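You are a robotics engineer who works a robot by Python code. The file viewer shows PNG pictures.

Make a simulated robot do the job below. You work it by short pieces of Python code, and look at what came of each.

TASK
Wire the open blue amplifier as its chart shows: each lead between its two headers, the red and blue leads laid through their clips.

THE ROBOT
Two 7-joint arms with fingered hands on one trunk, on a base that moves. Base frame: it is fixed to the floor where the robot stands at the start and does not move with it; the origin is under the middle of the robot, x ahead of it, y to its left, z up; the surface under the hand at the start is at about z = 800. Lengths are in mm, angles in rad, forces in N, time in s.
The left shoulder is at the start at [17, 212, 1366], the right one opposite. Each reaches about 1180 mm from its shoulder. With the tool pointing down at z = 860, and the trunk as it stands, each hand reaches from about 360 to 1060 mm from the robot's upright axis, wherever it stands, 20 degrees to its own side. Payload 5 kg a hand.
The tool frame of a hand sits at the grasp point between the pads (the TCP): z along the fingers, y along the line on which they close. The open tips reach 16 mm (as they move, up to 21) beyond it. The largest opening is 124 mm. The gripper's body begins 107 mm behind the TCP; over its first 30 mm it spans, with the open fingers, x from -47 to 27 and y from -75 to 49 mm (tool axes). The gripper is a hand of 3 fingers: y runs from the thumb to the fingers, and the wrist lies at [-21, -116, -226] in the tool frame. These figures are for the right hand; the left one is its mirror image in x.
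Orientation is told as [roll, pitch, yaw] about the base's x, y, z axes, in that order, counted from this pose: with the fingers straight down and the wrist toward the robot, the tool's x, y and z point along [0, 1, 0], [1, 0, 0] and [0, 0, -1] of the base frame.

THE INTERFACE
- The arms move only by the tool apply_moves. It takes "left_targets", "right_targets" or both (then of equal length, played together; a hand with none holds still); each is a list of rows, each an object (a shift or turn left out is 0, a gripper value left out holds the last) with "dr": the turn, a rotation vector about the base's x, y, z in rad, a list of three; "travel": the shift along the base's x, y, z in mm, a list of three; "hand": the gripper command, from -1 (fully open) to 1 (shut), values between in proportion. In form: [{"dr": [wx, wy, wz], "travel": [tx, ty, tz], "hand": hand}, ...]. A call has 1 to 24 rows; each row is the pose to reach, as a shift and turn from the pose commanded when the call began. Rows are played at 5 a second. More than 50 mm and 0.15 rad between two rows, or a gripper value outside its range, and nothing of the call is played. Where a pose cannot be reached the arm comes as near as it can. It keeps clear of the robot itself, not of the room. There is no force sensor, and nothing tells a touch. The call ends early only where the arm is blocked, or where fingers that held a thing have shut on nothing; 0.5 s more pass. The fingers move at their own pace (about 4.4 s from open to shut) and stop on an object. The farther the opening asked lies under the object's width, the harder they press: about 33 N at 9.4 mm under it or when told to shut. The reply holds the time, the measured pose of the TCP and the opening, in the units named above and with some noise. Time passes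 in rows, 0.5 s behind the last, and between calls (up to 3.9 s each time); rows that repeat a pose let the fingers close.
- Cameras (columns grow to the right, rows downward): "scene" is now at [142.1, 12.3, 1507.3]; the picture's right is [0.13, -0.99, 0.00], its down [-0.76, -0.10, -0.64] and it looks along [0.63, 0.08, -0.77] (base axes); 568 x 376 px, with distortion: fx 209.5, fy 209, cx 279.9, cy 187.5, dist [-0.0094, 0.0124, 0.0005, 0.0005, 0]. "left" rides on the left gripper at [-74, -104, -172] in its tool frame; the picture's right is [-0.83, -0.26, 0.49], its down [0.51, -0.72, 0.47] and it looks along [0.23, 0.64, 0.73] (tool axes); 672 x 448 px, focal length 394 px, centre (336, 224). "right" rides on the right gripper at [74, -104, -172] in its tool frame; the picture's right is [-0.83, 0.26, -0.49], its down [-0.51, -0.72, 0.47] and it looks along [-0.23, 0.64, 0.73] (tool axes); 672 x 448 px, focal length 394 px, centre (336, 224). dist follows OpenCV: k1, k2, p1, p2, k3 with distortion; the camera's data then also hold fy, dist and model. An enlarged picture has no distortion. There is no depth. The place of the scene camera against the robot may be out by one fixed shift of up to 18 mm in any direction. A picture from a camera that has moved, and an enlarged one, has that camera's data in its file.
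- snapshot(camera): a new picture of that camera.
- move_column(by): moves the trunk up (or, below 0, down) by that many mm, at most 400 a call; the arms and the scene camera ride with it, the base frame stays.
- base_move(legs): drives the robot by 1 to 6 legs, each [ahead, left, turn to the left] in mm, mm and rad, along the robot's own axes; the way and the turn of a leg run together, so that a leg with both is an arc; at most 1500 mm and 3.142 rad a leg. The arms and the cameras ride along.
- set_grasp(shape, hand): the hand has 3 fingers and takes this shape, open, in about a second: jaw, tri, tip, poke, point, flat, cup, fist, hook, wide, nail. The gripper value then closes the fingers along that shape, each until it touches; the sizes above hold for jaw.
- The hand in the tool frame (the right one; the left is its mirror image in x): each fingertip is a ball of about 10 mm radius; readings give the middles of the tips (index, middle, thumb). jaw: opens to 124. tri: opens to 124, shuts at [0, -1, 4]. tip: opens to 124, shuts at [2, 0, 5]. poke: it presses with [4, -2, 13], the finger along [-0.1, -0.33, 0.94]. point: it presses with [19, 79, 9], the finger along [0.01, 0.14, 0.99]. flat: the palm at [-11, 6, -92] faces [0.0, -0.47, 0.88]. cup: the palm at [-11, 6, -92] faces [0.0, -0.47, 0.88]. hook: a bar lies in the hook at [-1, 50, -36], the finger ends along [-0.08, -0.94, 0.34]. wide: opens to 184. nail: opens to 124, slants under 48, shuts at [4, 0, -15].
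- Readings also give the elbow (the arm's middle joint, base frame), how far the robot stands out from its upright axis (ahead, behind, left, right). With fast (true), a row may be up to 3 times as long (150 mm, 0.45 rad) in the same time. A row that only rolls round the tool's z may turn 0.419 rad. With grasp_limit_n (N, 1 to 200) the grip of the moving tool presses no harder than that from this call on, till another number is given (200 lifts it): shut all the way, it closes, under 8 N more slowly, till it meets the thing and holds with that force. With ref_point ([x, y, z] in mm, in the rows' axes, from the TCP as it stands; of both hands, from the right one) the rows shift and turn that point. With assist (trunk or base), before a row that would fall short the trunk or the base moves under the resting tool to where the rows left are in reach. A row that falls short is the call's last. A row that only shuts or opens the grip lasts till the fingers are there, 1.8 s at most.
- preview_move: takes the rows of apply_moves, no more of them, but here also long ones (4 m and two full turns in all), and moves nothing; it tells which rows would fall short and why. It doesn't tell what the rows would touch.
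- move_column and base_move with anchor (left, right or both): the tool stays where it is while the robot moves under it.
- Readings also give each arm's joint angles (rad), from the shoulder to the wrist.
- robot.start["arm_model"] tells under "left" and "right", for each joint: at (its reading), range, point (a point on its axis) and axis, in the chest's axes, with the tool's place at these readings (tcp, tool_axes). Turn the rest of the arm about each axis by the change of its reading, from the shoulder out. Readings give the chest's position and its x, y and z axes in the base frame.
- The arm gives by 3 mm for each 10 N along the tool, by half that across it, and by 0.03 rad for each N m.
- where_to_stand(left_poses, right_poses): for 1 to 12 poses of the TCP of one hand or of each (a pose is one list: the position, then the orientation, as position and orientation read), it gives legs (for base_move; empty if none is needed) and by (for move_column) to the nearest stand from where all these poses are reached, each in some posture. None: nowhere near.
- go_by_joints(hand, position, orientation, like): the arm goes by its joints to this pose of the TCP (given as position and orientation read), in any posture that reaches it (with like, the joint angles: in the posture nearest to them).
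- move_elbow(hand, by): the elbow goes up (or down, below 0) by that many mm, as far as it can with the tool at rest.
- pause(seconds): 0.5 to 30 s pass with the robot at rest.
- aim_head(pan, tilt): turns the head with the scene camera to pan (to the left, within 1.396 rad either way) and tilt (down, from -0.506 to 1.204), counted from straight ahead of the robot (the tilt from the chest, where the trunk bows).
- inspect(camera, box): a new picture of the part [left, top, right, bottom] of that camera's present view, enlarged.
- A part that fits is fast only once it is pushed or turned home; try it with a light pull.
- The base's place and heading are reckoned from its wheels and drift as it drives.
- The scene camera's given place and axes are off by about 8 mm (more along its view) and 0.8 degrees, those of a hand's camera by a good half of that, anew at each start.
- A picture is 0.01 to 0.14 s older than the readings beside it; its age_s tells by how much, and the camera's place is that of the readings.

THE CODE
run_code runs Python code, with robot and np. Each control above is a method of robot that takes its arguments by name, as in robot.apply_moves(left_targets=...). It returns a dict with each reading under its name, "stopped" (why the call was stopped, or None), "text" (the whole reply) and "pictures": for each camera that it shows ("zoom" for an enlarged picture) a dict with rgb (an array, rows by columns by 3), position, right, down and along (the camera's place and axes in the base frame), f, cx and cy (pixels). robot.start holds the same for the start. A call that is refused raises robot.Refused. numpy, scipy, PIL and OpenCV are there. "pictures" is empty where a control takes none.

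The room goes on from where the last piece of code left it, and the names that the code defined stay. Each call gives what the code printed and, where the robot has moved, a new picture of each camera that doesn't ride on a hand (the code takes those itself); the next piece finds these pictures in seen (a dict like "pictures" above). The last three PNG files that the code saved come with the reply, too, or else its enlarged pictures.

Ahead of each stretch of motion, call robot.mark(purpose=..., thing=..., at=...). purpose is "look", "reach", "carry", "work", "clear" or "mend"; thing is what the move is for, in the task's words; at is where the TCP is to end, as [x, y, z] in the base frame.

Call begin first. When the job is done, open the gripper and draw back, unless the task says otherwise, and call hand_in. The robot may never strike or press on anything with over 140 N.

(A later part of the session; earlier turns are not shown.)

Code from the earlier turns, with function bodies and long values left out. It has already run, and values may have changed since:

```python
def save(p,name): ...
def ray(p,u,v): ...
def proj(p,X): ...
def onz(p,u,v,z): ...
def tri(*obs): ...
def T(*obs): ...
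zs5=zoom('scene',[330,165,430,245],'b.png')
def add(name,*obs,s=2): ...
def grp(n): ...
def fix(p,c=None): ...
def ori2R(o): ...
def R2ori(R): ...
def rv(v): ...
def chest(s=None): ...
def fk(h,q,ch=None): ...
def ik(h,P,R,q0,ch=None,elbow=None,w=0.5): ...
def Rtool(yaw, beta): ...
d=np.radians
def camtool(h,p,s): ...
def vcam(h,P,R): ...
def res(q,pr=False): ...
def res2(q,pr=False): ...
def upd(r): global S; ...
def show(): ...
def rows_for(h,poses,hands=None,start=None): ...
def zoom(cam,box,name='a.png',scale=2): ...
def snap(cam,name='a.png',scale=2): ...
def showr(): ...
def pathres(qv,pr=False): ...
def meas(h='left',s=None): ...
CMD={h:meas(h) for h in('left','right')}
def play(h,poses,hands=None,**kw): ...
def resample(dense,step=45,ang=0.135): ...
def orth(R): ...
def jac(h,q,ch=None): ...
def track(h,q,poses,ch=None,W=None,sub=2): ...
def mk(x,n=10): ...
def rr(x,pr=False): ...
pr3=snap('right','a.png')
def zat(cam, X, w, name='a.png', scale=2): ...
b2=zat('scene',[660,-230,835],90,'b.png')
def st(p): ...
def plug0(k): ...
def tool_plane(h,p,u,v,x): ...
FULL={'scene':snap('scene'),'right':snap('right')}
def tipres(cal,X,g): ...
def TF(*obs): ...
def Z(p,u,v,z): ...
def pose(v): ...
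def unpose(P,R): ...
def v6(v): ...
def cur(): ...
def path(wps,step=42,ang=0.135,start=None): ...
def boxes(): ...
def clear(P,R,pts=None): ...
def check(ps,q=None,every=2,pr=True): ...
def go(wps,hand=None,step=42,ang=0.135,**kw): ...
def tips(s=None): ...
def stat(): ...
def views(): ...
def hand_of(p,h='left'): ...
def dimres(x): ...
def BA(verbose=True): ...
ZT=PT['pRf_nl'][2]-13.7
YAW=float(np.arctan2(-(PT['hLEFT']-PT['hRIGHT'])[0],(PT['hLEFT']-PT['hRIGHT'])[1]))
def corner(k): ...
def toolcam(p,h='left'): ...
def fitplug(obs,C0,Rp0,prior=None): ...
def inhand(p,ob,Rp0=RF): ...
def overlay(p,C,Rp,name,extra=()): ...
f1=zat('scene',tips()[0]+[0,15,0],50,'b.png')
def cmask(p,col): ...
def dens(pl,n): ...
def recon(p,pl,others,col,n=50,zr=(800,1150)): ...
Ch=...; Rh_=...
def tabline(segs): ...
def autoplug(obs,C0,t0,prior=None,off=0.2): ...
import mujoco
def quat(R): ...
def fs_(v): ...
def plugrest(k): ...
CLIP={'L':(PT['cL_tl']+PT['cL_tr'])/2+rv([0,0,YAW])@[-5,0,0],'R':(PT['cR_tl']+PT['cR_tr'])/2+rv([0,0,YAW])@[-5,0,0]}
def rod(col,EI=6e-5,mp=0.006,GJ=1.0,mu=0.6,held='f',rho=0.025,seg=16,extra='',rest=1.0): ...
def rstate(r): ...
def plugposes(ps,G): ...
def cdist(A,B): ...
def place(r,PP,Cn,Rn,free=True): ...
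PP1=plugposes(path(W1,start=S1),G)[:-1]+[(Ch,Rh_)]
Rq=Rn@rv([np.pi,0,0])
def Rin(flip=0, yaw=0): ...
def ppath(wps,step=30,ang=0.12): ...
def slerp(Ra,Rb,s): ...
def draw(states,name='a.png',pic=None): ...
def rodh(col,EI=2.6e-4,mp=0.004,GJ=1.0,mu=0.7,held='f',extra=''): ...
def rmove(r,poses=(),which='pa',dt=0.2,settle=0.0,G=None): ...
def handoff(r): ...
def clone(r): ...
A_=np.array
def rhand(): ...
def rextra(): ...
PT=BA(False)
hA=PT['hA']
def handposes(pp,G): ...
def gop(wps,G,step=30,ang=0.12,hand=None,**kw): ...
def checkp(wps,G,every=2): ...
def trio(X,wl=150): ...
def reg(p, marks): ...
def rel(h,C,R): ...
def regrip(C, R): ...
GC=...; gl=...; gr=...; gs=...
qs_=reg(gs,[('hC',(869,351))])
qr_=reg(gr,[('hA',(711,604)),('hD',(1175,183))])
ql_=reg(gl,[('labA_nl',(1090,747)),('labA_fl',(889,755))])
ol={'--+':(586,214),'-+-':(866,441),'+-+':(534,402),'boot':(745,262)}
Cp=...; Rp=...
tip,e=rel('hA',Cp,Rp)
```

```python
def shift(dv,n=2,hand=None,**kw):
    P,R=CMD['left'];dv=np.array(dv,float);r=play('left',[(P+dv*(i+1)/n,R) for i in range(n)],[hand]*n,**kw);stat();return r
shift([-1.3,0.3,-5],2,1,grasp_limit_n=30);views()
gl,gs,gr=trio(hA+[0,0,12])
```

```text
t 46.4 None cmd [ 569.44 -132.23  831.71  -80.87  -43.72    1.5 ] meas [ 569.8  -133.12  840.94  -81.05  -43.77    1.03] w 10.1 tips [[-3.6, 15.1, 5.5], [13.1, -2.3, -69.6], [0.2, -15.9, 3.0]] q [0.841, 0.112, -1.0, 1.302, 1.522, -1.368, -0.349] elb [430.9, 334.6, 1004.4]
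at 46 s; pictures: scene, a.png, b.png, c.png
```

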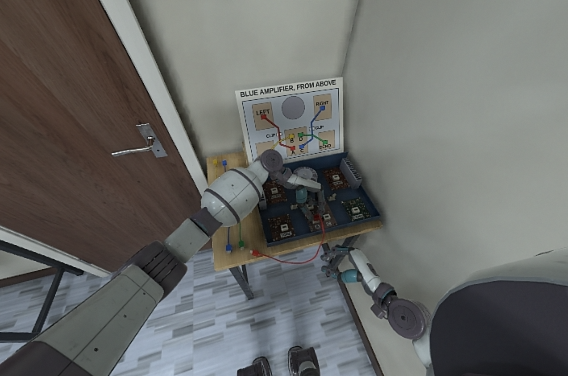

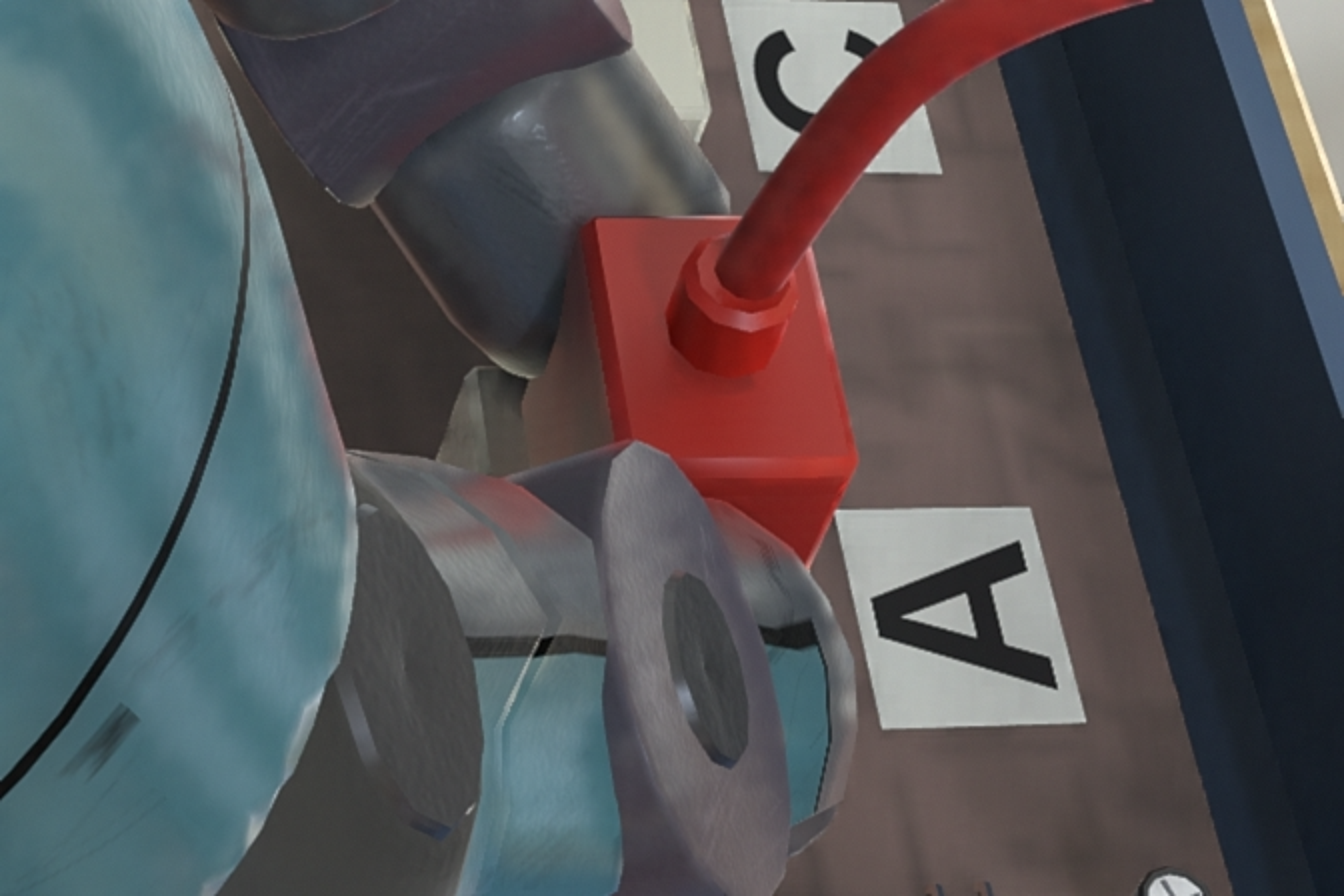

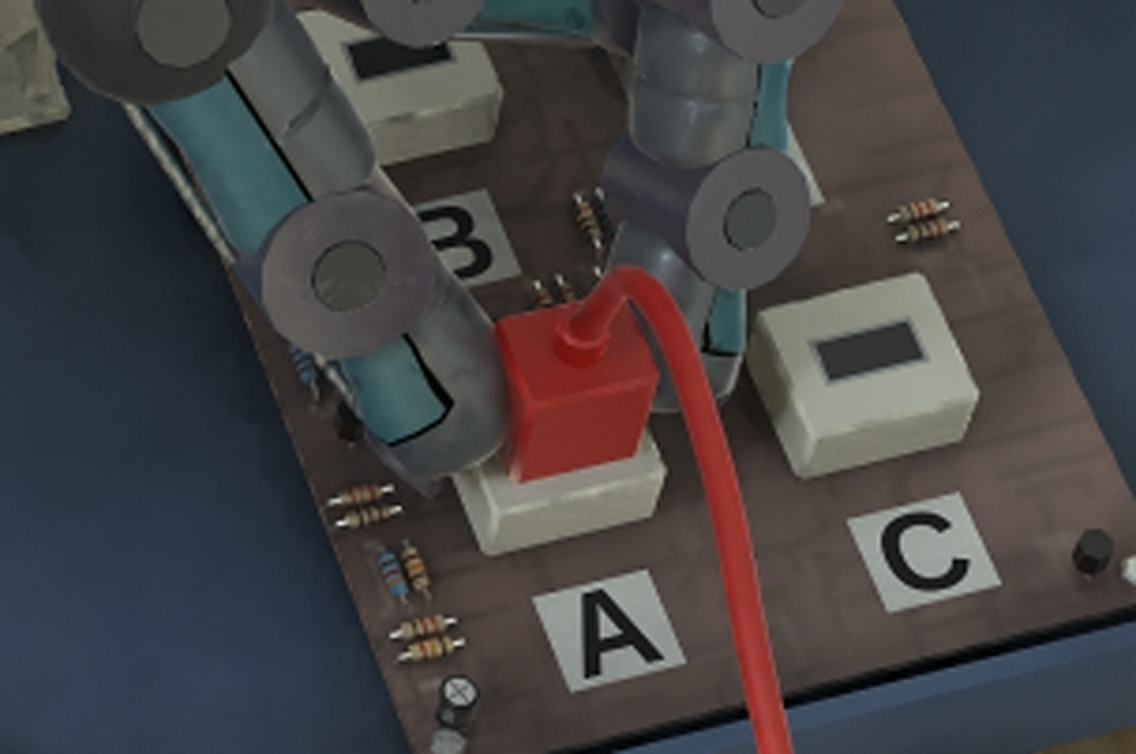

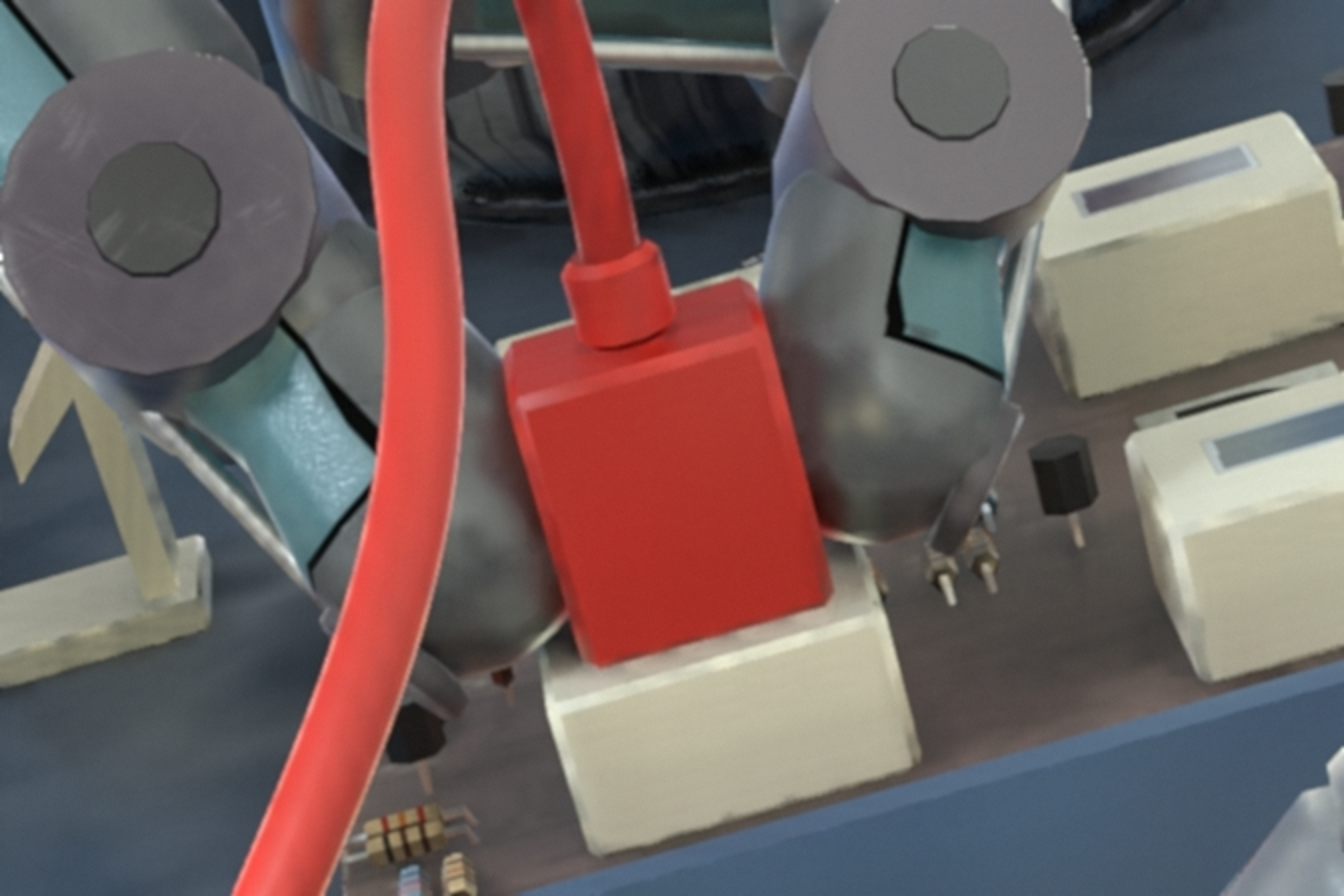

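```python
qs_=reg(gs,[('hC',(869,351))]);qr_=reg(gr,[('hD',(1166,180))]);ql_=reg(gl,[('labA_nl',(1086,722)),('labA_fl',(883,729))])
ol={'--+':(589,220),'-+-':(858,463),'+-+':(521,404),'boot':(749,274)}
Cp,Rp=fitplug([(ql_,ol),(qs_,{'-++':(493,323),'-+-':(525,405),'++-':(516,483),'+--':(639,454),'---':(657,372)}),(qr_,{'-+-':(512,402),'-++':(508,343),'--+':(745,277),'---':(763,329),'+--':(831,599),'++-':(594,668)})],hA+[0,0,19],Rin())
tip,e=rel('hA',Cp,Rp);_=inhand(gl,ol)
```

```text
scene reg [ 0.16 -0.12 -0.02  0.31  0.44 -0.13] res [ 0.06 -0.05]
right reg [ 0.5   0.15 -0.01 -0.19  0.66  0.21] res [0.12 0.04]
left reg [-0.29  0.12 -0.08 -0.15 -0.17  0.19] res [ 0.26  0.52 -0.31 -0.49]
fit rms mm 0.28 max 0.88
tongue tip from slot [-0.3  -0.22 -8.19] centre [ 0.26 -0.16  9.8 ] turn xyz [-0.18  1.79  0.1 ]
fit rms mm 0.09 max 0.18
plug in tool [-5.03 -0.58  6.86] turn about t,w,n [6.53 1.22 0.48] tips in plug [[ -0.15 -15.36   3.75]
 [  0.98  15.94   4.67]]
at 46 s; pictures: none, as the robot has not moved
```

```python
robot.mark(purpose='work',thing='light pull on the red plug in header A',at=(hA+[0,0,16]).tolist())
shift([1,0,10.3],2);views()
gl,gs,gr=trio(hA+[0,0,12]);hs=zoom('scene',[215,165,365,280],'b.png')
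```

```text
t 47.2 None cmd [ 570.44 -132.23  842.01  -80.87  -43.72    1.5 ] meas [ 569.81 -132.9   841.82  -80.84  -43.48    1.34] w 8.7 tips [[-3.6, 15.1, 5.5], [13.7, -3.3, -72.0], [1.9, -16.5, 3.0]] q [0.841, 0.115, -1.0, 1.318, 1.515, -1.372, -0.335] elb [432.4, 337.3, 1000.0]
at 47 s; pictures: scene, a.png, c.png, b.png
```

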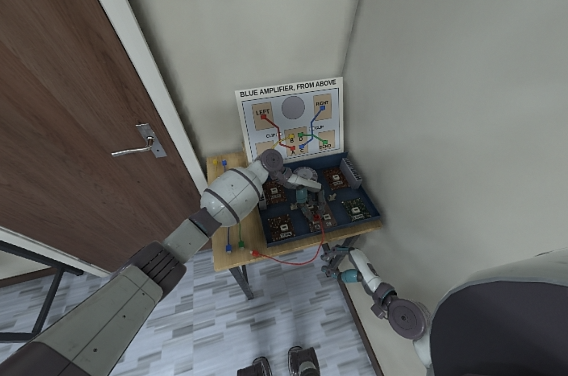

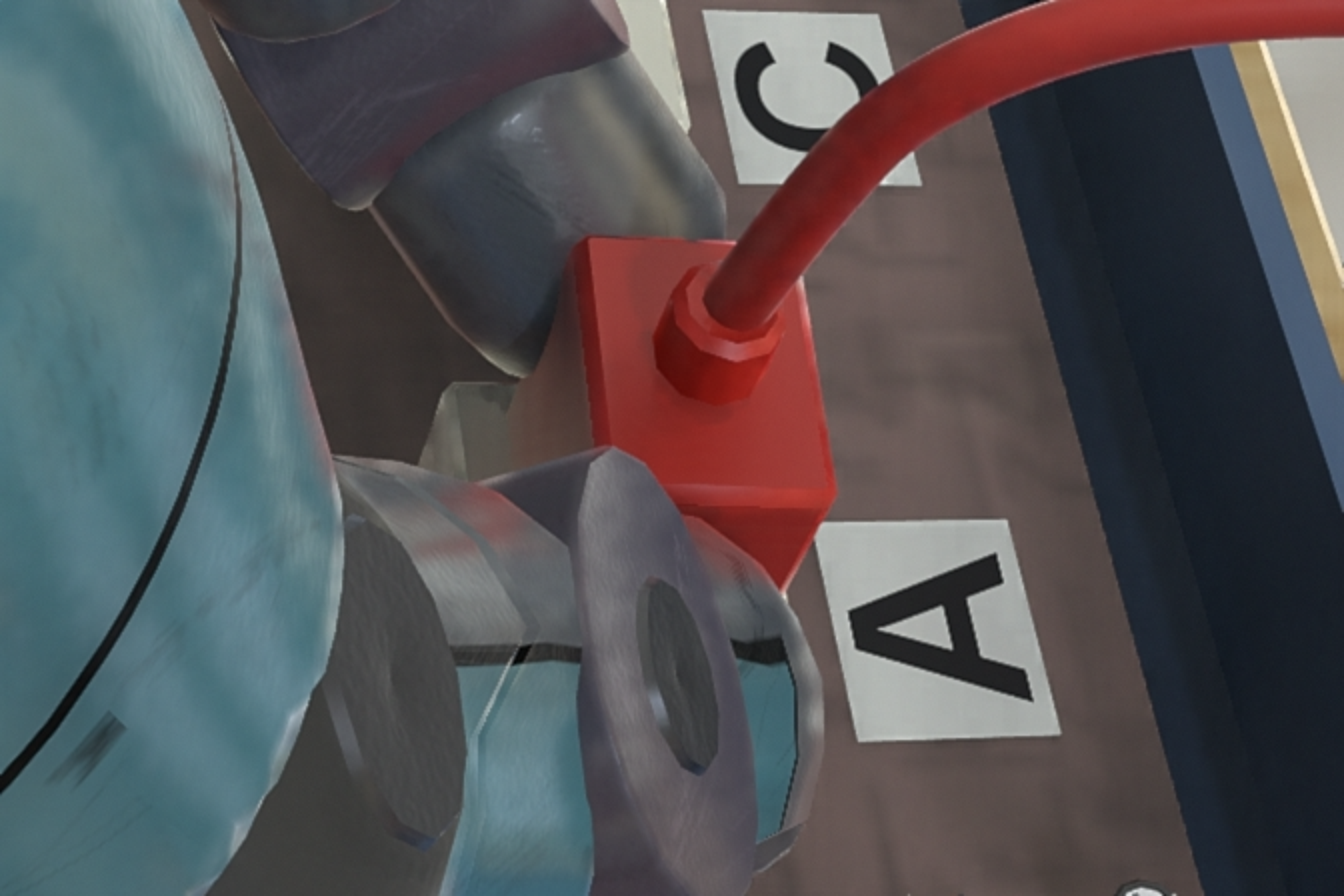

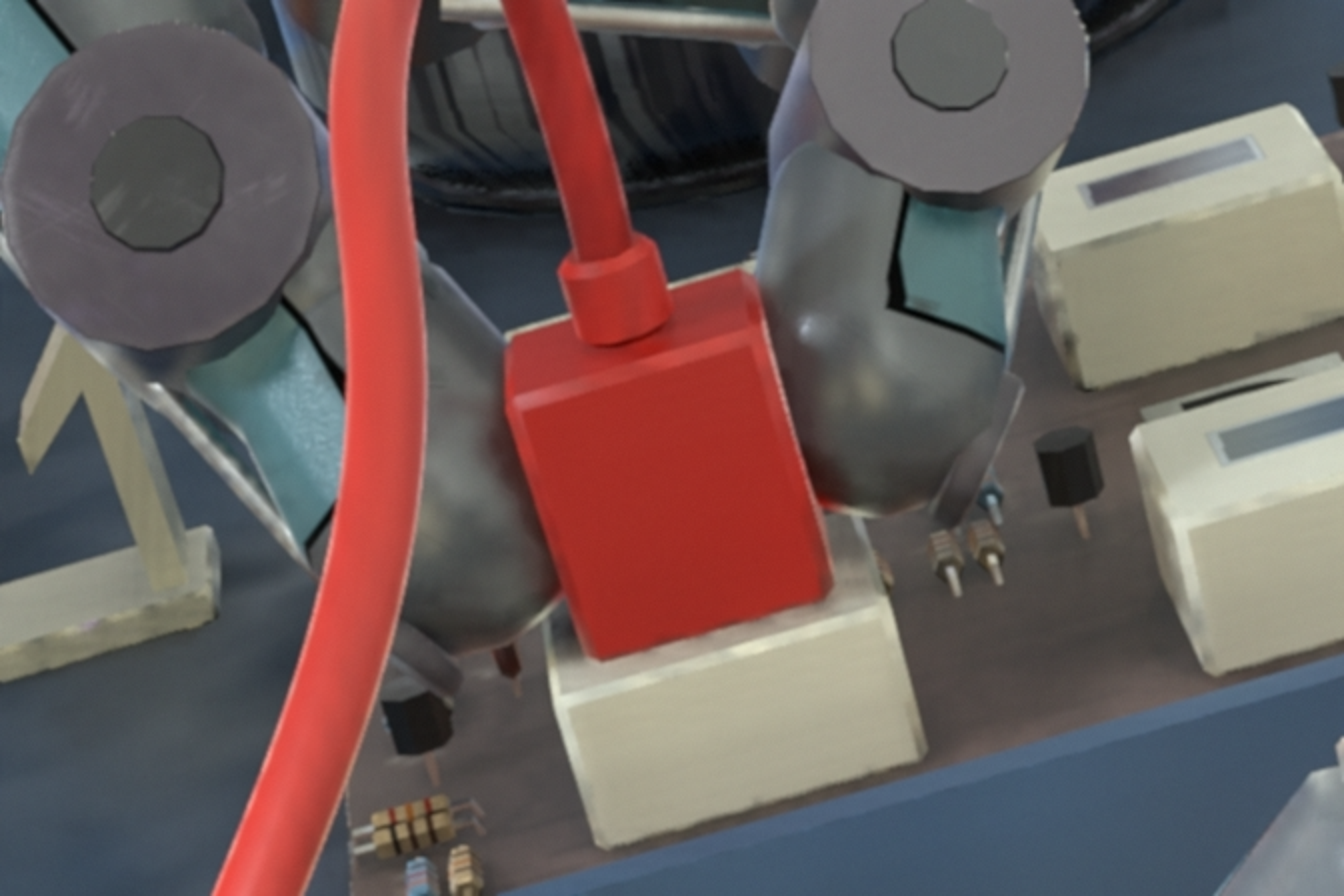

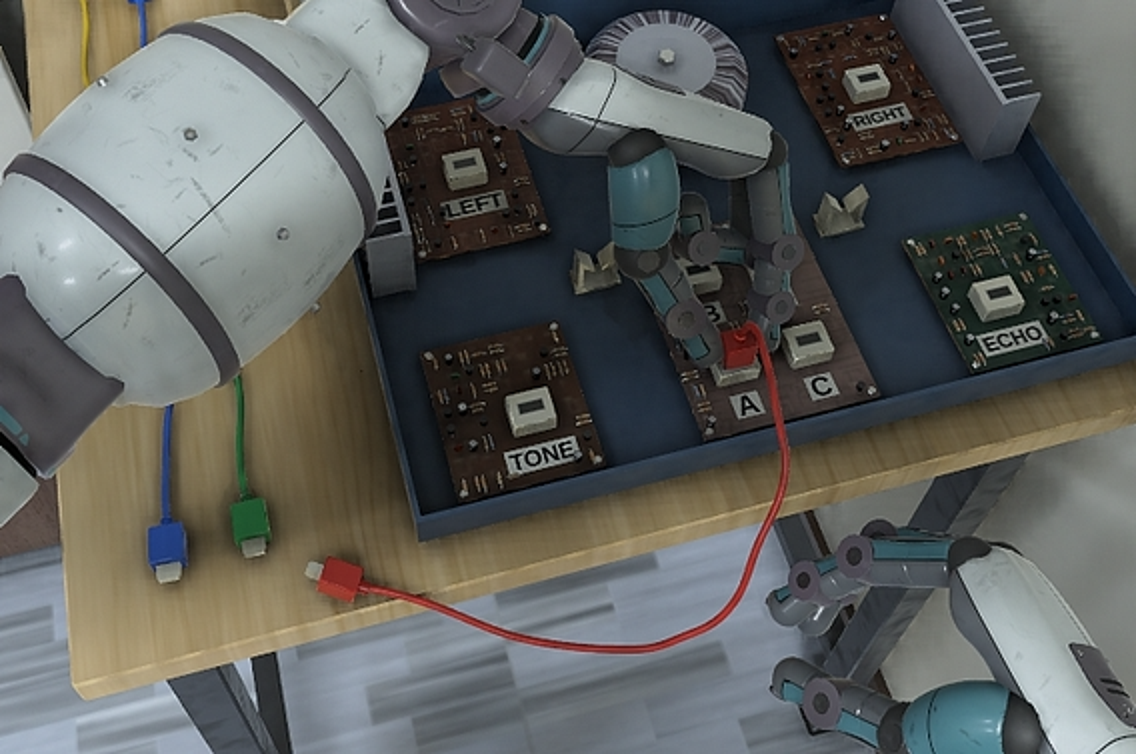

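```python
f2=zat('scene',[510,100,810],50,'a.png');f3=zat('right',[505,100,812],112,'b.png');f0=snap('left','c.png')
```

```text
at 47 s; pictures: a.png, b.png, c.png
```

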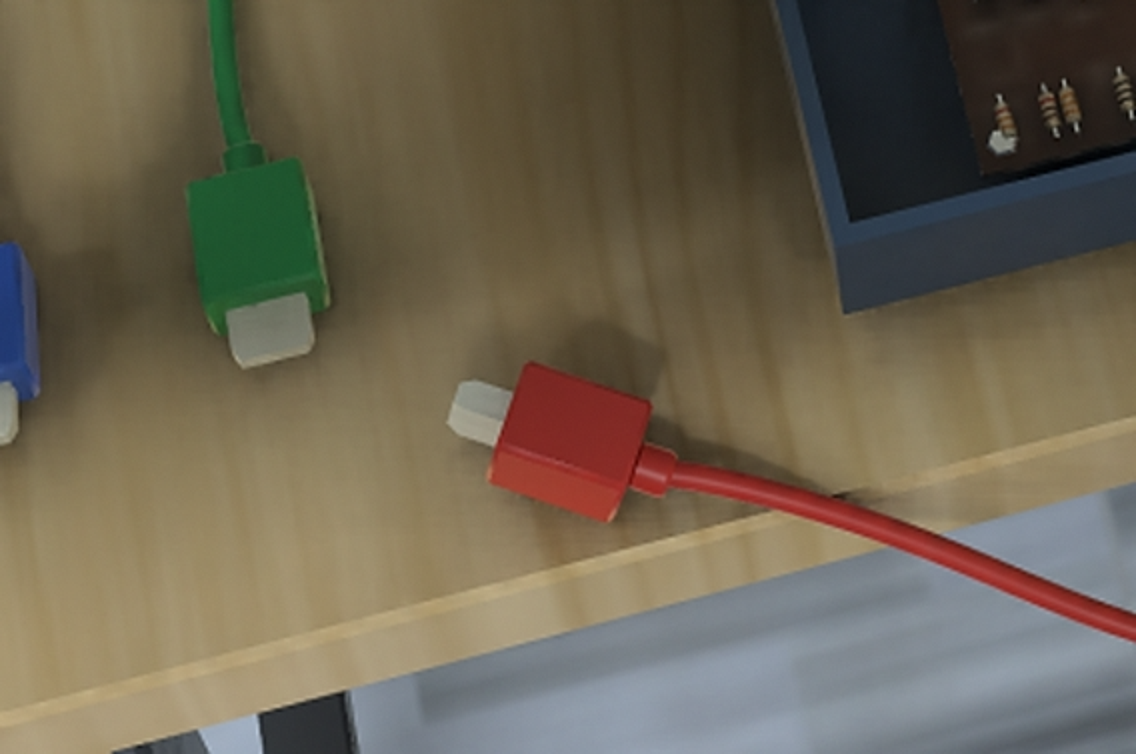

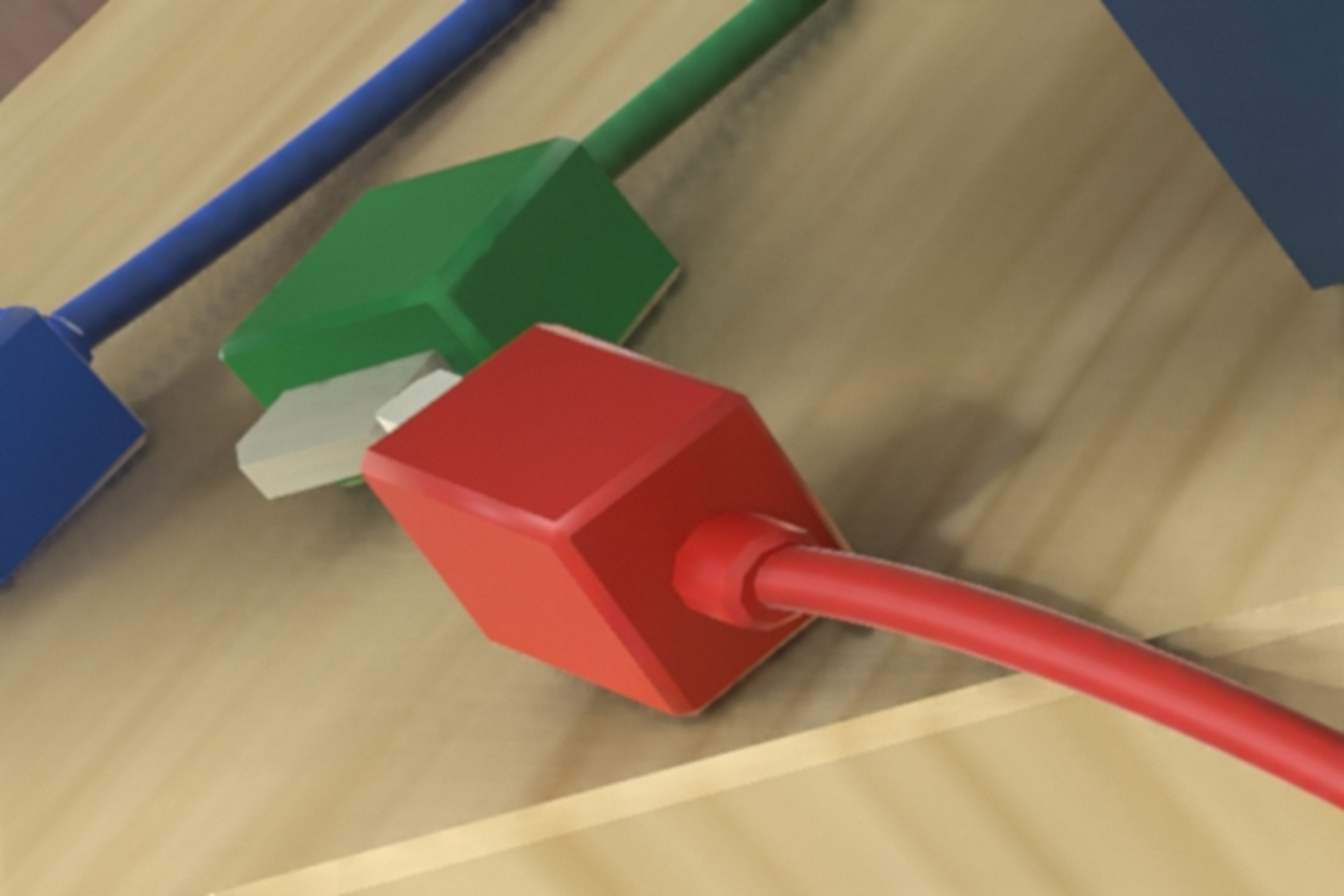

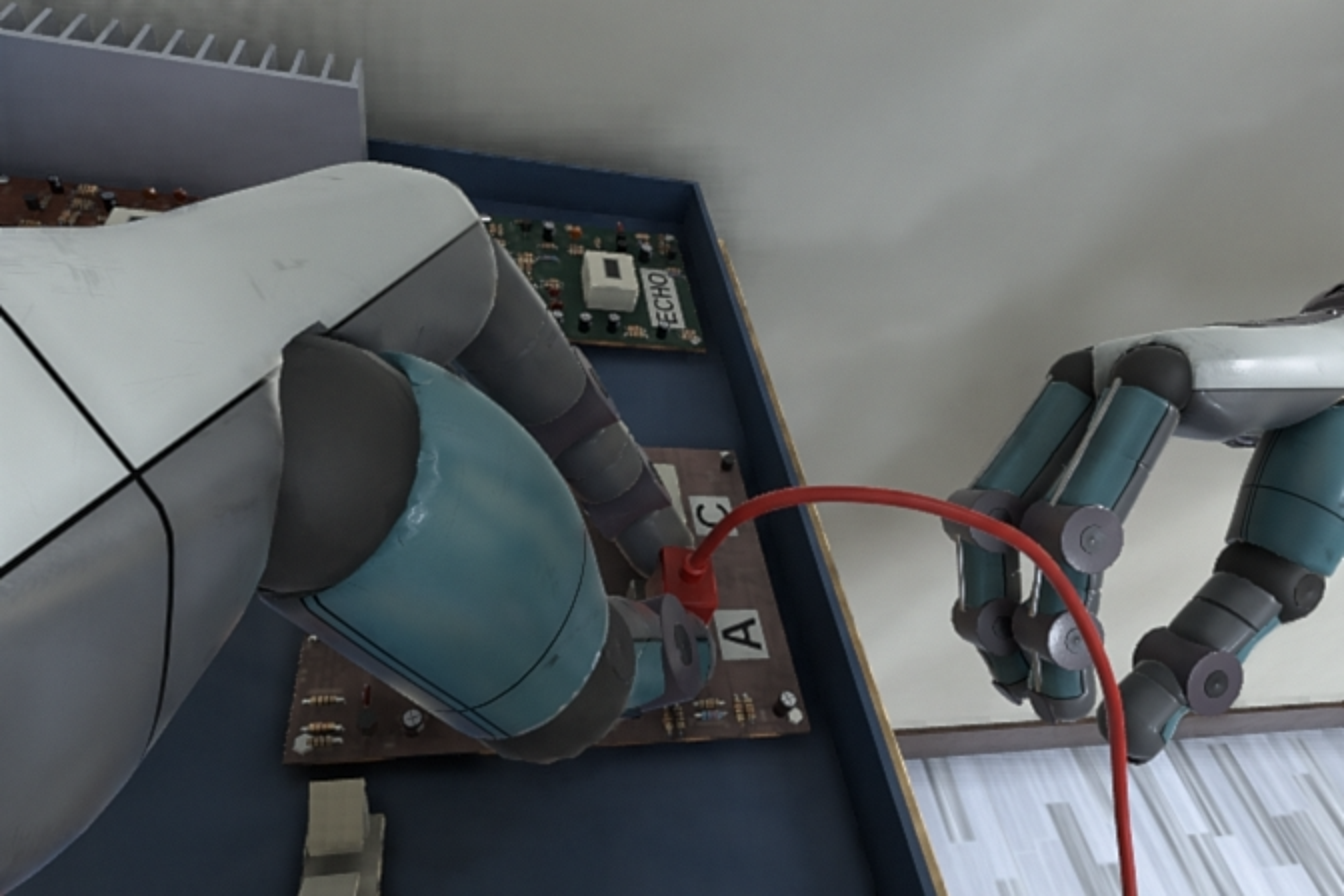

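```python
q2=reg(f2,[('pGn_fl',(188,183)),('pGn_fr',(298,157)),('pGn_nl',(205,307)),('pGn_nr',(321,278))])
q3=reg(f3,[('pGn_fl',(368,190)),('pGn_fr',(570,138)),('pGn_nl',(219,357)),('pGn_nr',(437,296))])
Cn,Rn=autoplug([(q2,[(529,362),(652,402),(621,485),(496,447),(487,481),(610,523)]),(q3,[(542,322),(745,395),(560,532),(361,464),(490,640),(688,717)])],[504,105,808],[.5,.85,0])
CV=recon(fix(hs),[(750,330),(765,345),(778,410),(784,470),(772,520),(750,570),(725,615),(680,640),(630,649),(560,646),(500,633),(440,605),(400,593),(370,588)],[fix(f0),fix(FULL['right'])],'R',40,(740,950))
print(CV[::2].round().tolist(),np.linalg.norm(np.diff(CV,axis=0),axis=1).sum())
print('corner',Z(f2,833,240,833),Z(f2,843,314,808),'edge',Z(f2,10,712,ZT),Z(f2,1100,425,ZT))
print('sinkR',TF((b2,879,205),(pr3,1047,25)),TF((zs5,600,82),(pr3,944,8)),Z(zs5,600,82,869.3),Z(zs5,660,308,869.3),PT['sink_fr'],PT['sink_nr'])
for n,u,v,x in[('idxPIP',790,28,-16),('idxDIP',750,250,-13),('thIP',348,280,-14),('midDIP',455,-12,3),('midPIP',690,25,4)]: print(n,tool_plane('left',f1,u,v,x))
for n,u,v,x in[('idxPIP',786,251,-16),('midDIP',700,247,3),('midPIP',757,248,4),('thMCP',647,261,-14)]: print(n,tool_plane('left',hs,u,v,x))
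zoom('scene',[225,120,345,230],'a.png');snap('right','b.png')
```

```text
scene reg [ 0.16 -0.4   0.27  0.98  0.41 -0.26] res [-0.97  2.99  0.55  1.36 -0.32 -1.82  0.81 -2.65]
right reg [ 0.18  0.09 -0.11 -1.34 -1.5  -1.05] res [-3.43  4.81  1.43  0.1  -1.39 -1.29  3.33 -3.37]
rms 0.23 off [ 1.2   0.78 -1.29 -0.59] C [501.18 103.91 808.45] t [0.44 0.87 0.22] w [ 0.09  0.2  -0.98] n [-0.89  0.45  0.01]
[[551.0, -128.0, 884.0], [535.0, -132.0, 883.0], [512.0, -127.0, 889.0], [496.0, -124.0, 884.0], [480.0, -121.0, 878.0], [468.0, -116.0, 868.0], [456.0, -108.0, 858.0], [447.0, -99.0, 846.0], [438.0, -90.0, 830.0], [432.0, -80.0, 815.0], [430.0, -64.0, 804.0], [432.0, -48.0, 795.0], [436.0, -31.0, 792.0], [441.0, -14.0, 790.0], [446.0, 4.0, 793.0], [450.0, 21.0, 802.0], [456.0, 36.0, 813.0], [469.0, 50.0, 810.0], [479.0, 65.0, 809.0], [487.0, 81.0, 809.0]] 366.39781003458154
corner [510.63  60.05 833.  ] [509.18  60.07 808.  ] edge [481.43 189.5  799.37] [486.75  25.31 799.37]
sinkR (array([ 672.21, -334.71,  868.55]), [0.5, 0.5]) (array([ 802.44, -331.13,  870.18]), [1.0, 1.0]) [ 803.31 -332.66  869.3 ] [ 674.18 -335.3   869.3 ] [790.99  34.74 869.46] [661.59  30.68 869.  ]
idxPIP [-16.    34.4  -39.34]
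idxDIP [-13.    25.16  -9.69]
thIP [-14.   -30.27 -19.35]
midDIP [  3.    -5.21 -49.97]
midPIP [  4.    26.56 -37.39]
idxPIP [-16.    32.79 -39.44]
midDIP [  3.    -7.8  -50.86]
midPIP [  4.    25.31 -39.66]
thMCP [-14.   -45.17 -58.03]
at 47 s; pictures: a.png, b.png
```

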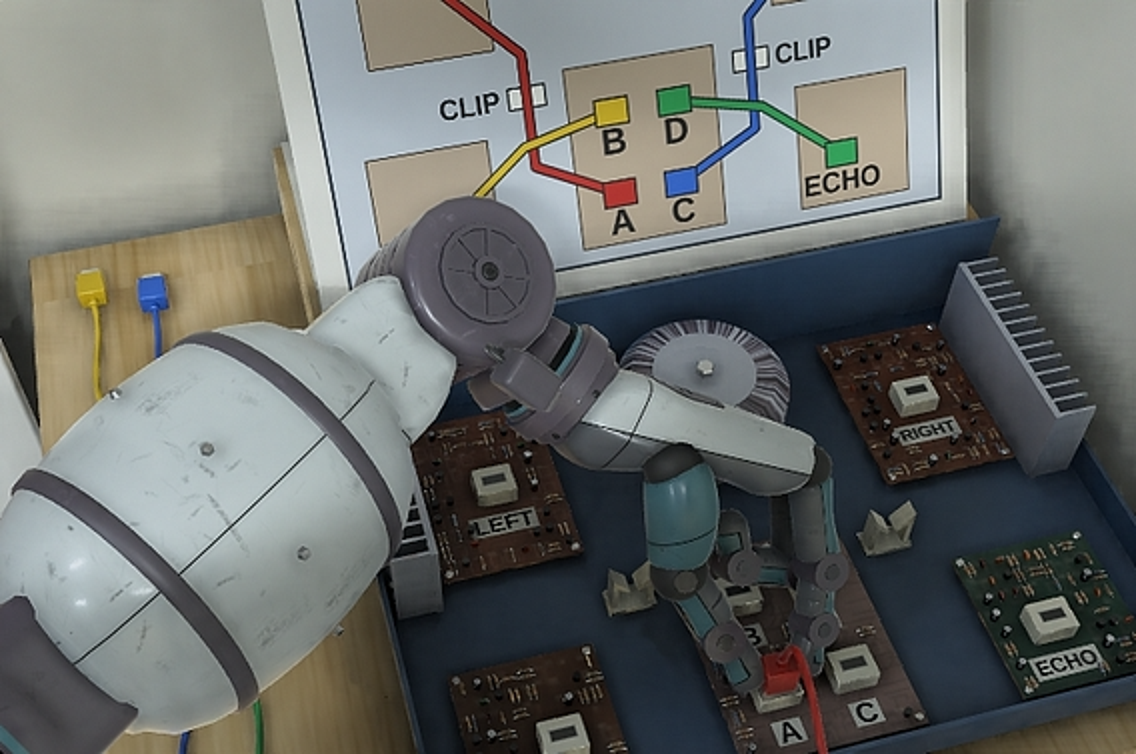

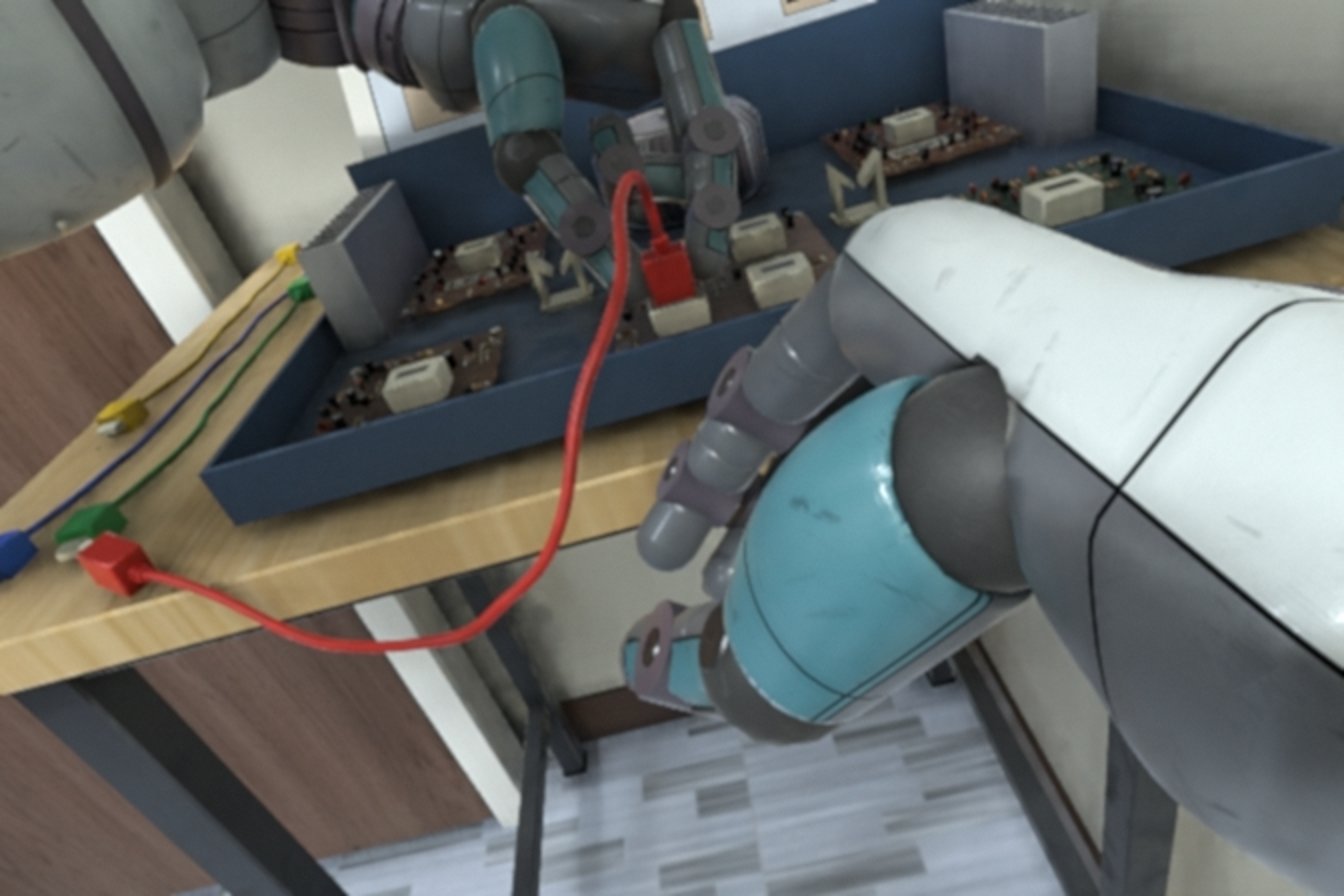

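```python
HS=np.array([(-1,19,4,10),(-2,27,-11,10),(-4,38,-39,11),(-6,38,-65,11),(-8,38,-92,12),(0,-19,4,10),(0,-32,-20,12),(0,-45,-58,14),(0,-40,-85,22),(13,-3,-68,10),(14,-6,-50,10),(15,12,-44,10),(15,29,-40,11),(16,38,-92,12),
  (5,20,-110,25),(5,-10,-130,28),(10,-45,-150,33),(15,-75,-180,40),(21,-116,-226,55),(-74,-104,-172,24),(-45,-104,-190,16)],float)
def twist(r): return np.degrees(r['d'].qpos[0::3].sum())
def rpinch(r,i,targets,dt=0.15,k=60):
    # pull segment i of the model along (point, direction) targets by springs
    m,D=r['m'],r['d'];b=[m.body(f's{i-1}').id,m.body(f's{i}').id];c0=np.array([D.xipos[j].copy() for j in b]);hl=np.linalg.norm(c0[1]-c0[0])/2
    for X,u in targets:
        c1=np.array([X/1000-u*hl,X/1000+u*hl]);n=int(dt*1000)
        for s in range(n):
            c=c0+(c1-c0)*(s+1)/n
            for j,cc in zip(b,c): D.xfrc_applied[j,:3]=k*(cc-D.xipos[j])
            mujoco.mj_step(m,D)
        c0=c1
def rlet(r,t=2): r['d'].xfrc_applied[:]=0;mujoco.mj_step(r['m'],r['d'],int(t*1000))
def inclip(X,c):
    L=(dens(X,400)-CLIP[c])@rv([0,0,YAW]);i=np.where(np.diff(np.sign(L[:,0]))!=0)[0]
    return [(L[j,1:].round(1).tolist(),round(float(np.degrees(np.arctan2(*(L[j+1]-L[j])[[1,0]])))),j) for j in i]
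CLIP={'L':(PT['cL_tl']+PT['cL_tr'])/2+rv([0,0,YAW])@[-5,0,0],'R':(PT['cR_tl']+PT['cR_tr'])/2+rv([0,0,YAW])@[-5,0,0]};print(CLIP)
hL=PT['hLEFT'];Cn0,Rn0=np.array([505.3,107,808.]),Rq
r=rodh('R',2.6e-4,0.005,1,0.7);place(r,PP1,Cn0+[-1,0,3],Rn0,free=False)
pp=ppath([(Ch,Rh_),(A_([638,-55,1035]),Rin()),(A_([595,-110,935]),Rin()),(hA+[0,0,10.5],Rin())])
Rn=Rn if Rn[:,1]@Rn0[:,1]>0 else Rn@rv([np.pi,0,0])
for i,p in enumerate(pp): s=(i+1)/len(pp);rmove(r,[p]);rmove(r,[(Cn0+(Cn-Cn0)*s+[0,0,3],slerp(Rn0,Rn,s))],1,dt=0.05)
rmove(r,settle=2);print('model err',cdist(CV,rstate(r)[0]).mean(),'twist',twist(r));RED0=clone(r)
sts_=[]
Rd=rv(np.cross(Rn[:,0],[0,0,-1])/np.linalg.norm(np.cross(Rn[:,0],[0,0,-1]))*np.arccos(-Rn[2,0]))@Rn;print(Rd)
for dy in(-151,29,209):
    r=clone(RED0);pl=[]
    for s in np.linspace(0,1,21)[1:]: pl.append((Cn+(hL+[0,0,10.5]-Cn)*s+[0,0,150*np.sin(np.pi*s)],rv([0,0,d(dy)*s])@slerp(Rn,Rd,min(1,s*1.5))))
    rmove(r,pl,1,settle=3);X=rstate(r)[0];print(dy,'twist',twist(r),X[::3].round().astype(int).tolist());sts_.append(rstate(r))
    i=12;u0=(X[i+1]-X[i-1]);u0/=np.linalg.norm(u0);u1=rv([0,0,YAW])[:,0];c=CLIP['L'];tg_=[]
    for s in np.linspace(0,1,9)[1:]: u=u0*(1-s)+u1*s;tg_.append((X[i]*(1-s)+(c+[0,0,30])*s,u/np.linalg.norm(u)))
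    tg_+=[(c+[0,0,z],u1) for z in(20,10,0,-10,-20,-25,-25)]
    rpinch(r,i,tg_);print('  pressed',inclip(rstate(r)[0],'L'));rlet(r);X=rstate(r)[0];print('  let go',inclip(X,'L'),X[::3].round().astype(int).tolist());sts_.append(rstate(r))
draw(sts_[0::2],'a.png',hs);draw(sts_[1::2],'b.png',hs)
```

```text
{'L': array([644.28, -74.08, 841.11]), 'R': array([ 649.09, -230.3 ,  841.09])}
model err 12.502007633506572 twist 34.390643215324
[[ 0.   -0.46 -0.89]
 [ 0.   -0.89  0.46]
 [-1.   -0.   -0.  ]]
-151 twist 77.90136929201472 [[566, -133, 854], [584, -131, 897], [624, -133, 921], [670, -129, 928], [717, -129, 933], [758, -109, 929], [783, -72, 915], [783, -32, 894], [753, -15, 861]]
  pressed [([0.5, -24.7], -21, np.int64(190))]
  let go [([5.5, -14.7], -24, np.int64(172))] [[566, -133, 854], [573, -109, 891], [598, -73, 882], [622, -63, 843], [661, -78, 827], [705, -90, 833], [747, -85, 855], [772, -55, 876], [754, -17, 861]]
29 twist 215.0094776598309 [[566, -133, 854], [592, -128, 890], [639, -130, 892], [682, -135, 875], [728, -139, 870], [772, -125, 867], [799, -88, 871], [787, -44, 875], [754, -16, 860]]
  pressed [([1.0, -25.1], -6, np.int64(190))]
  let go [([5.4, -15.5], -19, np.int64(168))] [[566, -133, 854], [575, -107, 889], [600, -71, 878], [627, -64, 841], [666, -73, 821], [710, -88, 816], [754, -88, 831], [773, -56, 858], [754, -18, 860]]
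209 twist 170.52762266114973 [[566, -133, 854], [588, -109, 884], [625, -81, 876], [660, -64, 852], [701, -46, 835], [743, -34, 821], [788, -23, 823], [796, -7, 861], [754, -13, 861]]
  pressed [([0.7, -25.3], -15, np.int64(191))]
  let go [([5.7, -14.0], -15, np.int64(174))] [[566, -133, 854], [567, -104, 887], [584, -65, 871], [618, -61, 841], [658, -71, 817], [703, -83, 817], [746, -82, 835], [775, -57, 859], [754, -18, 860]]
at 47 s; pictures: a.png, b.png
```

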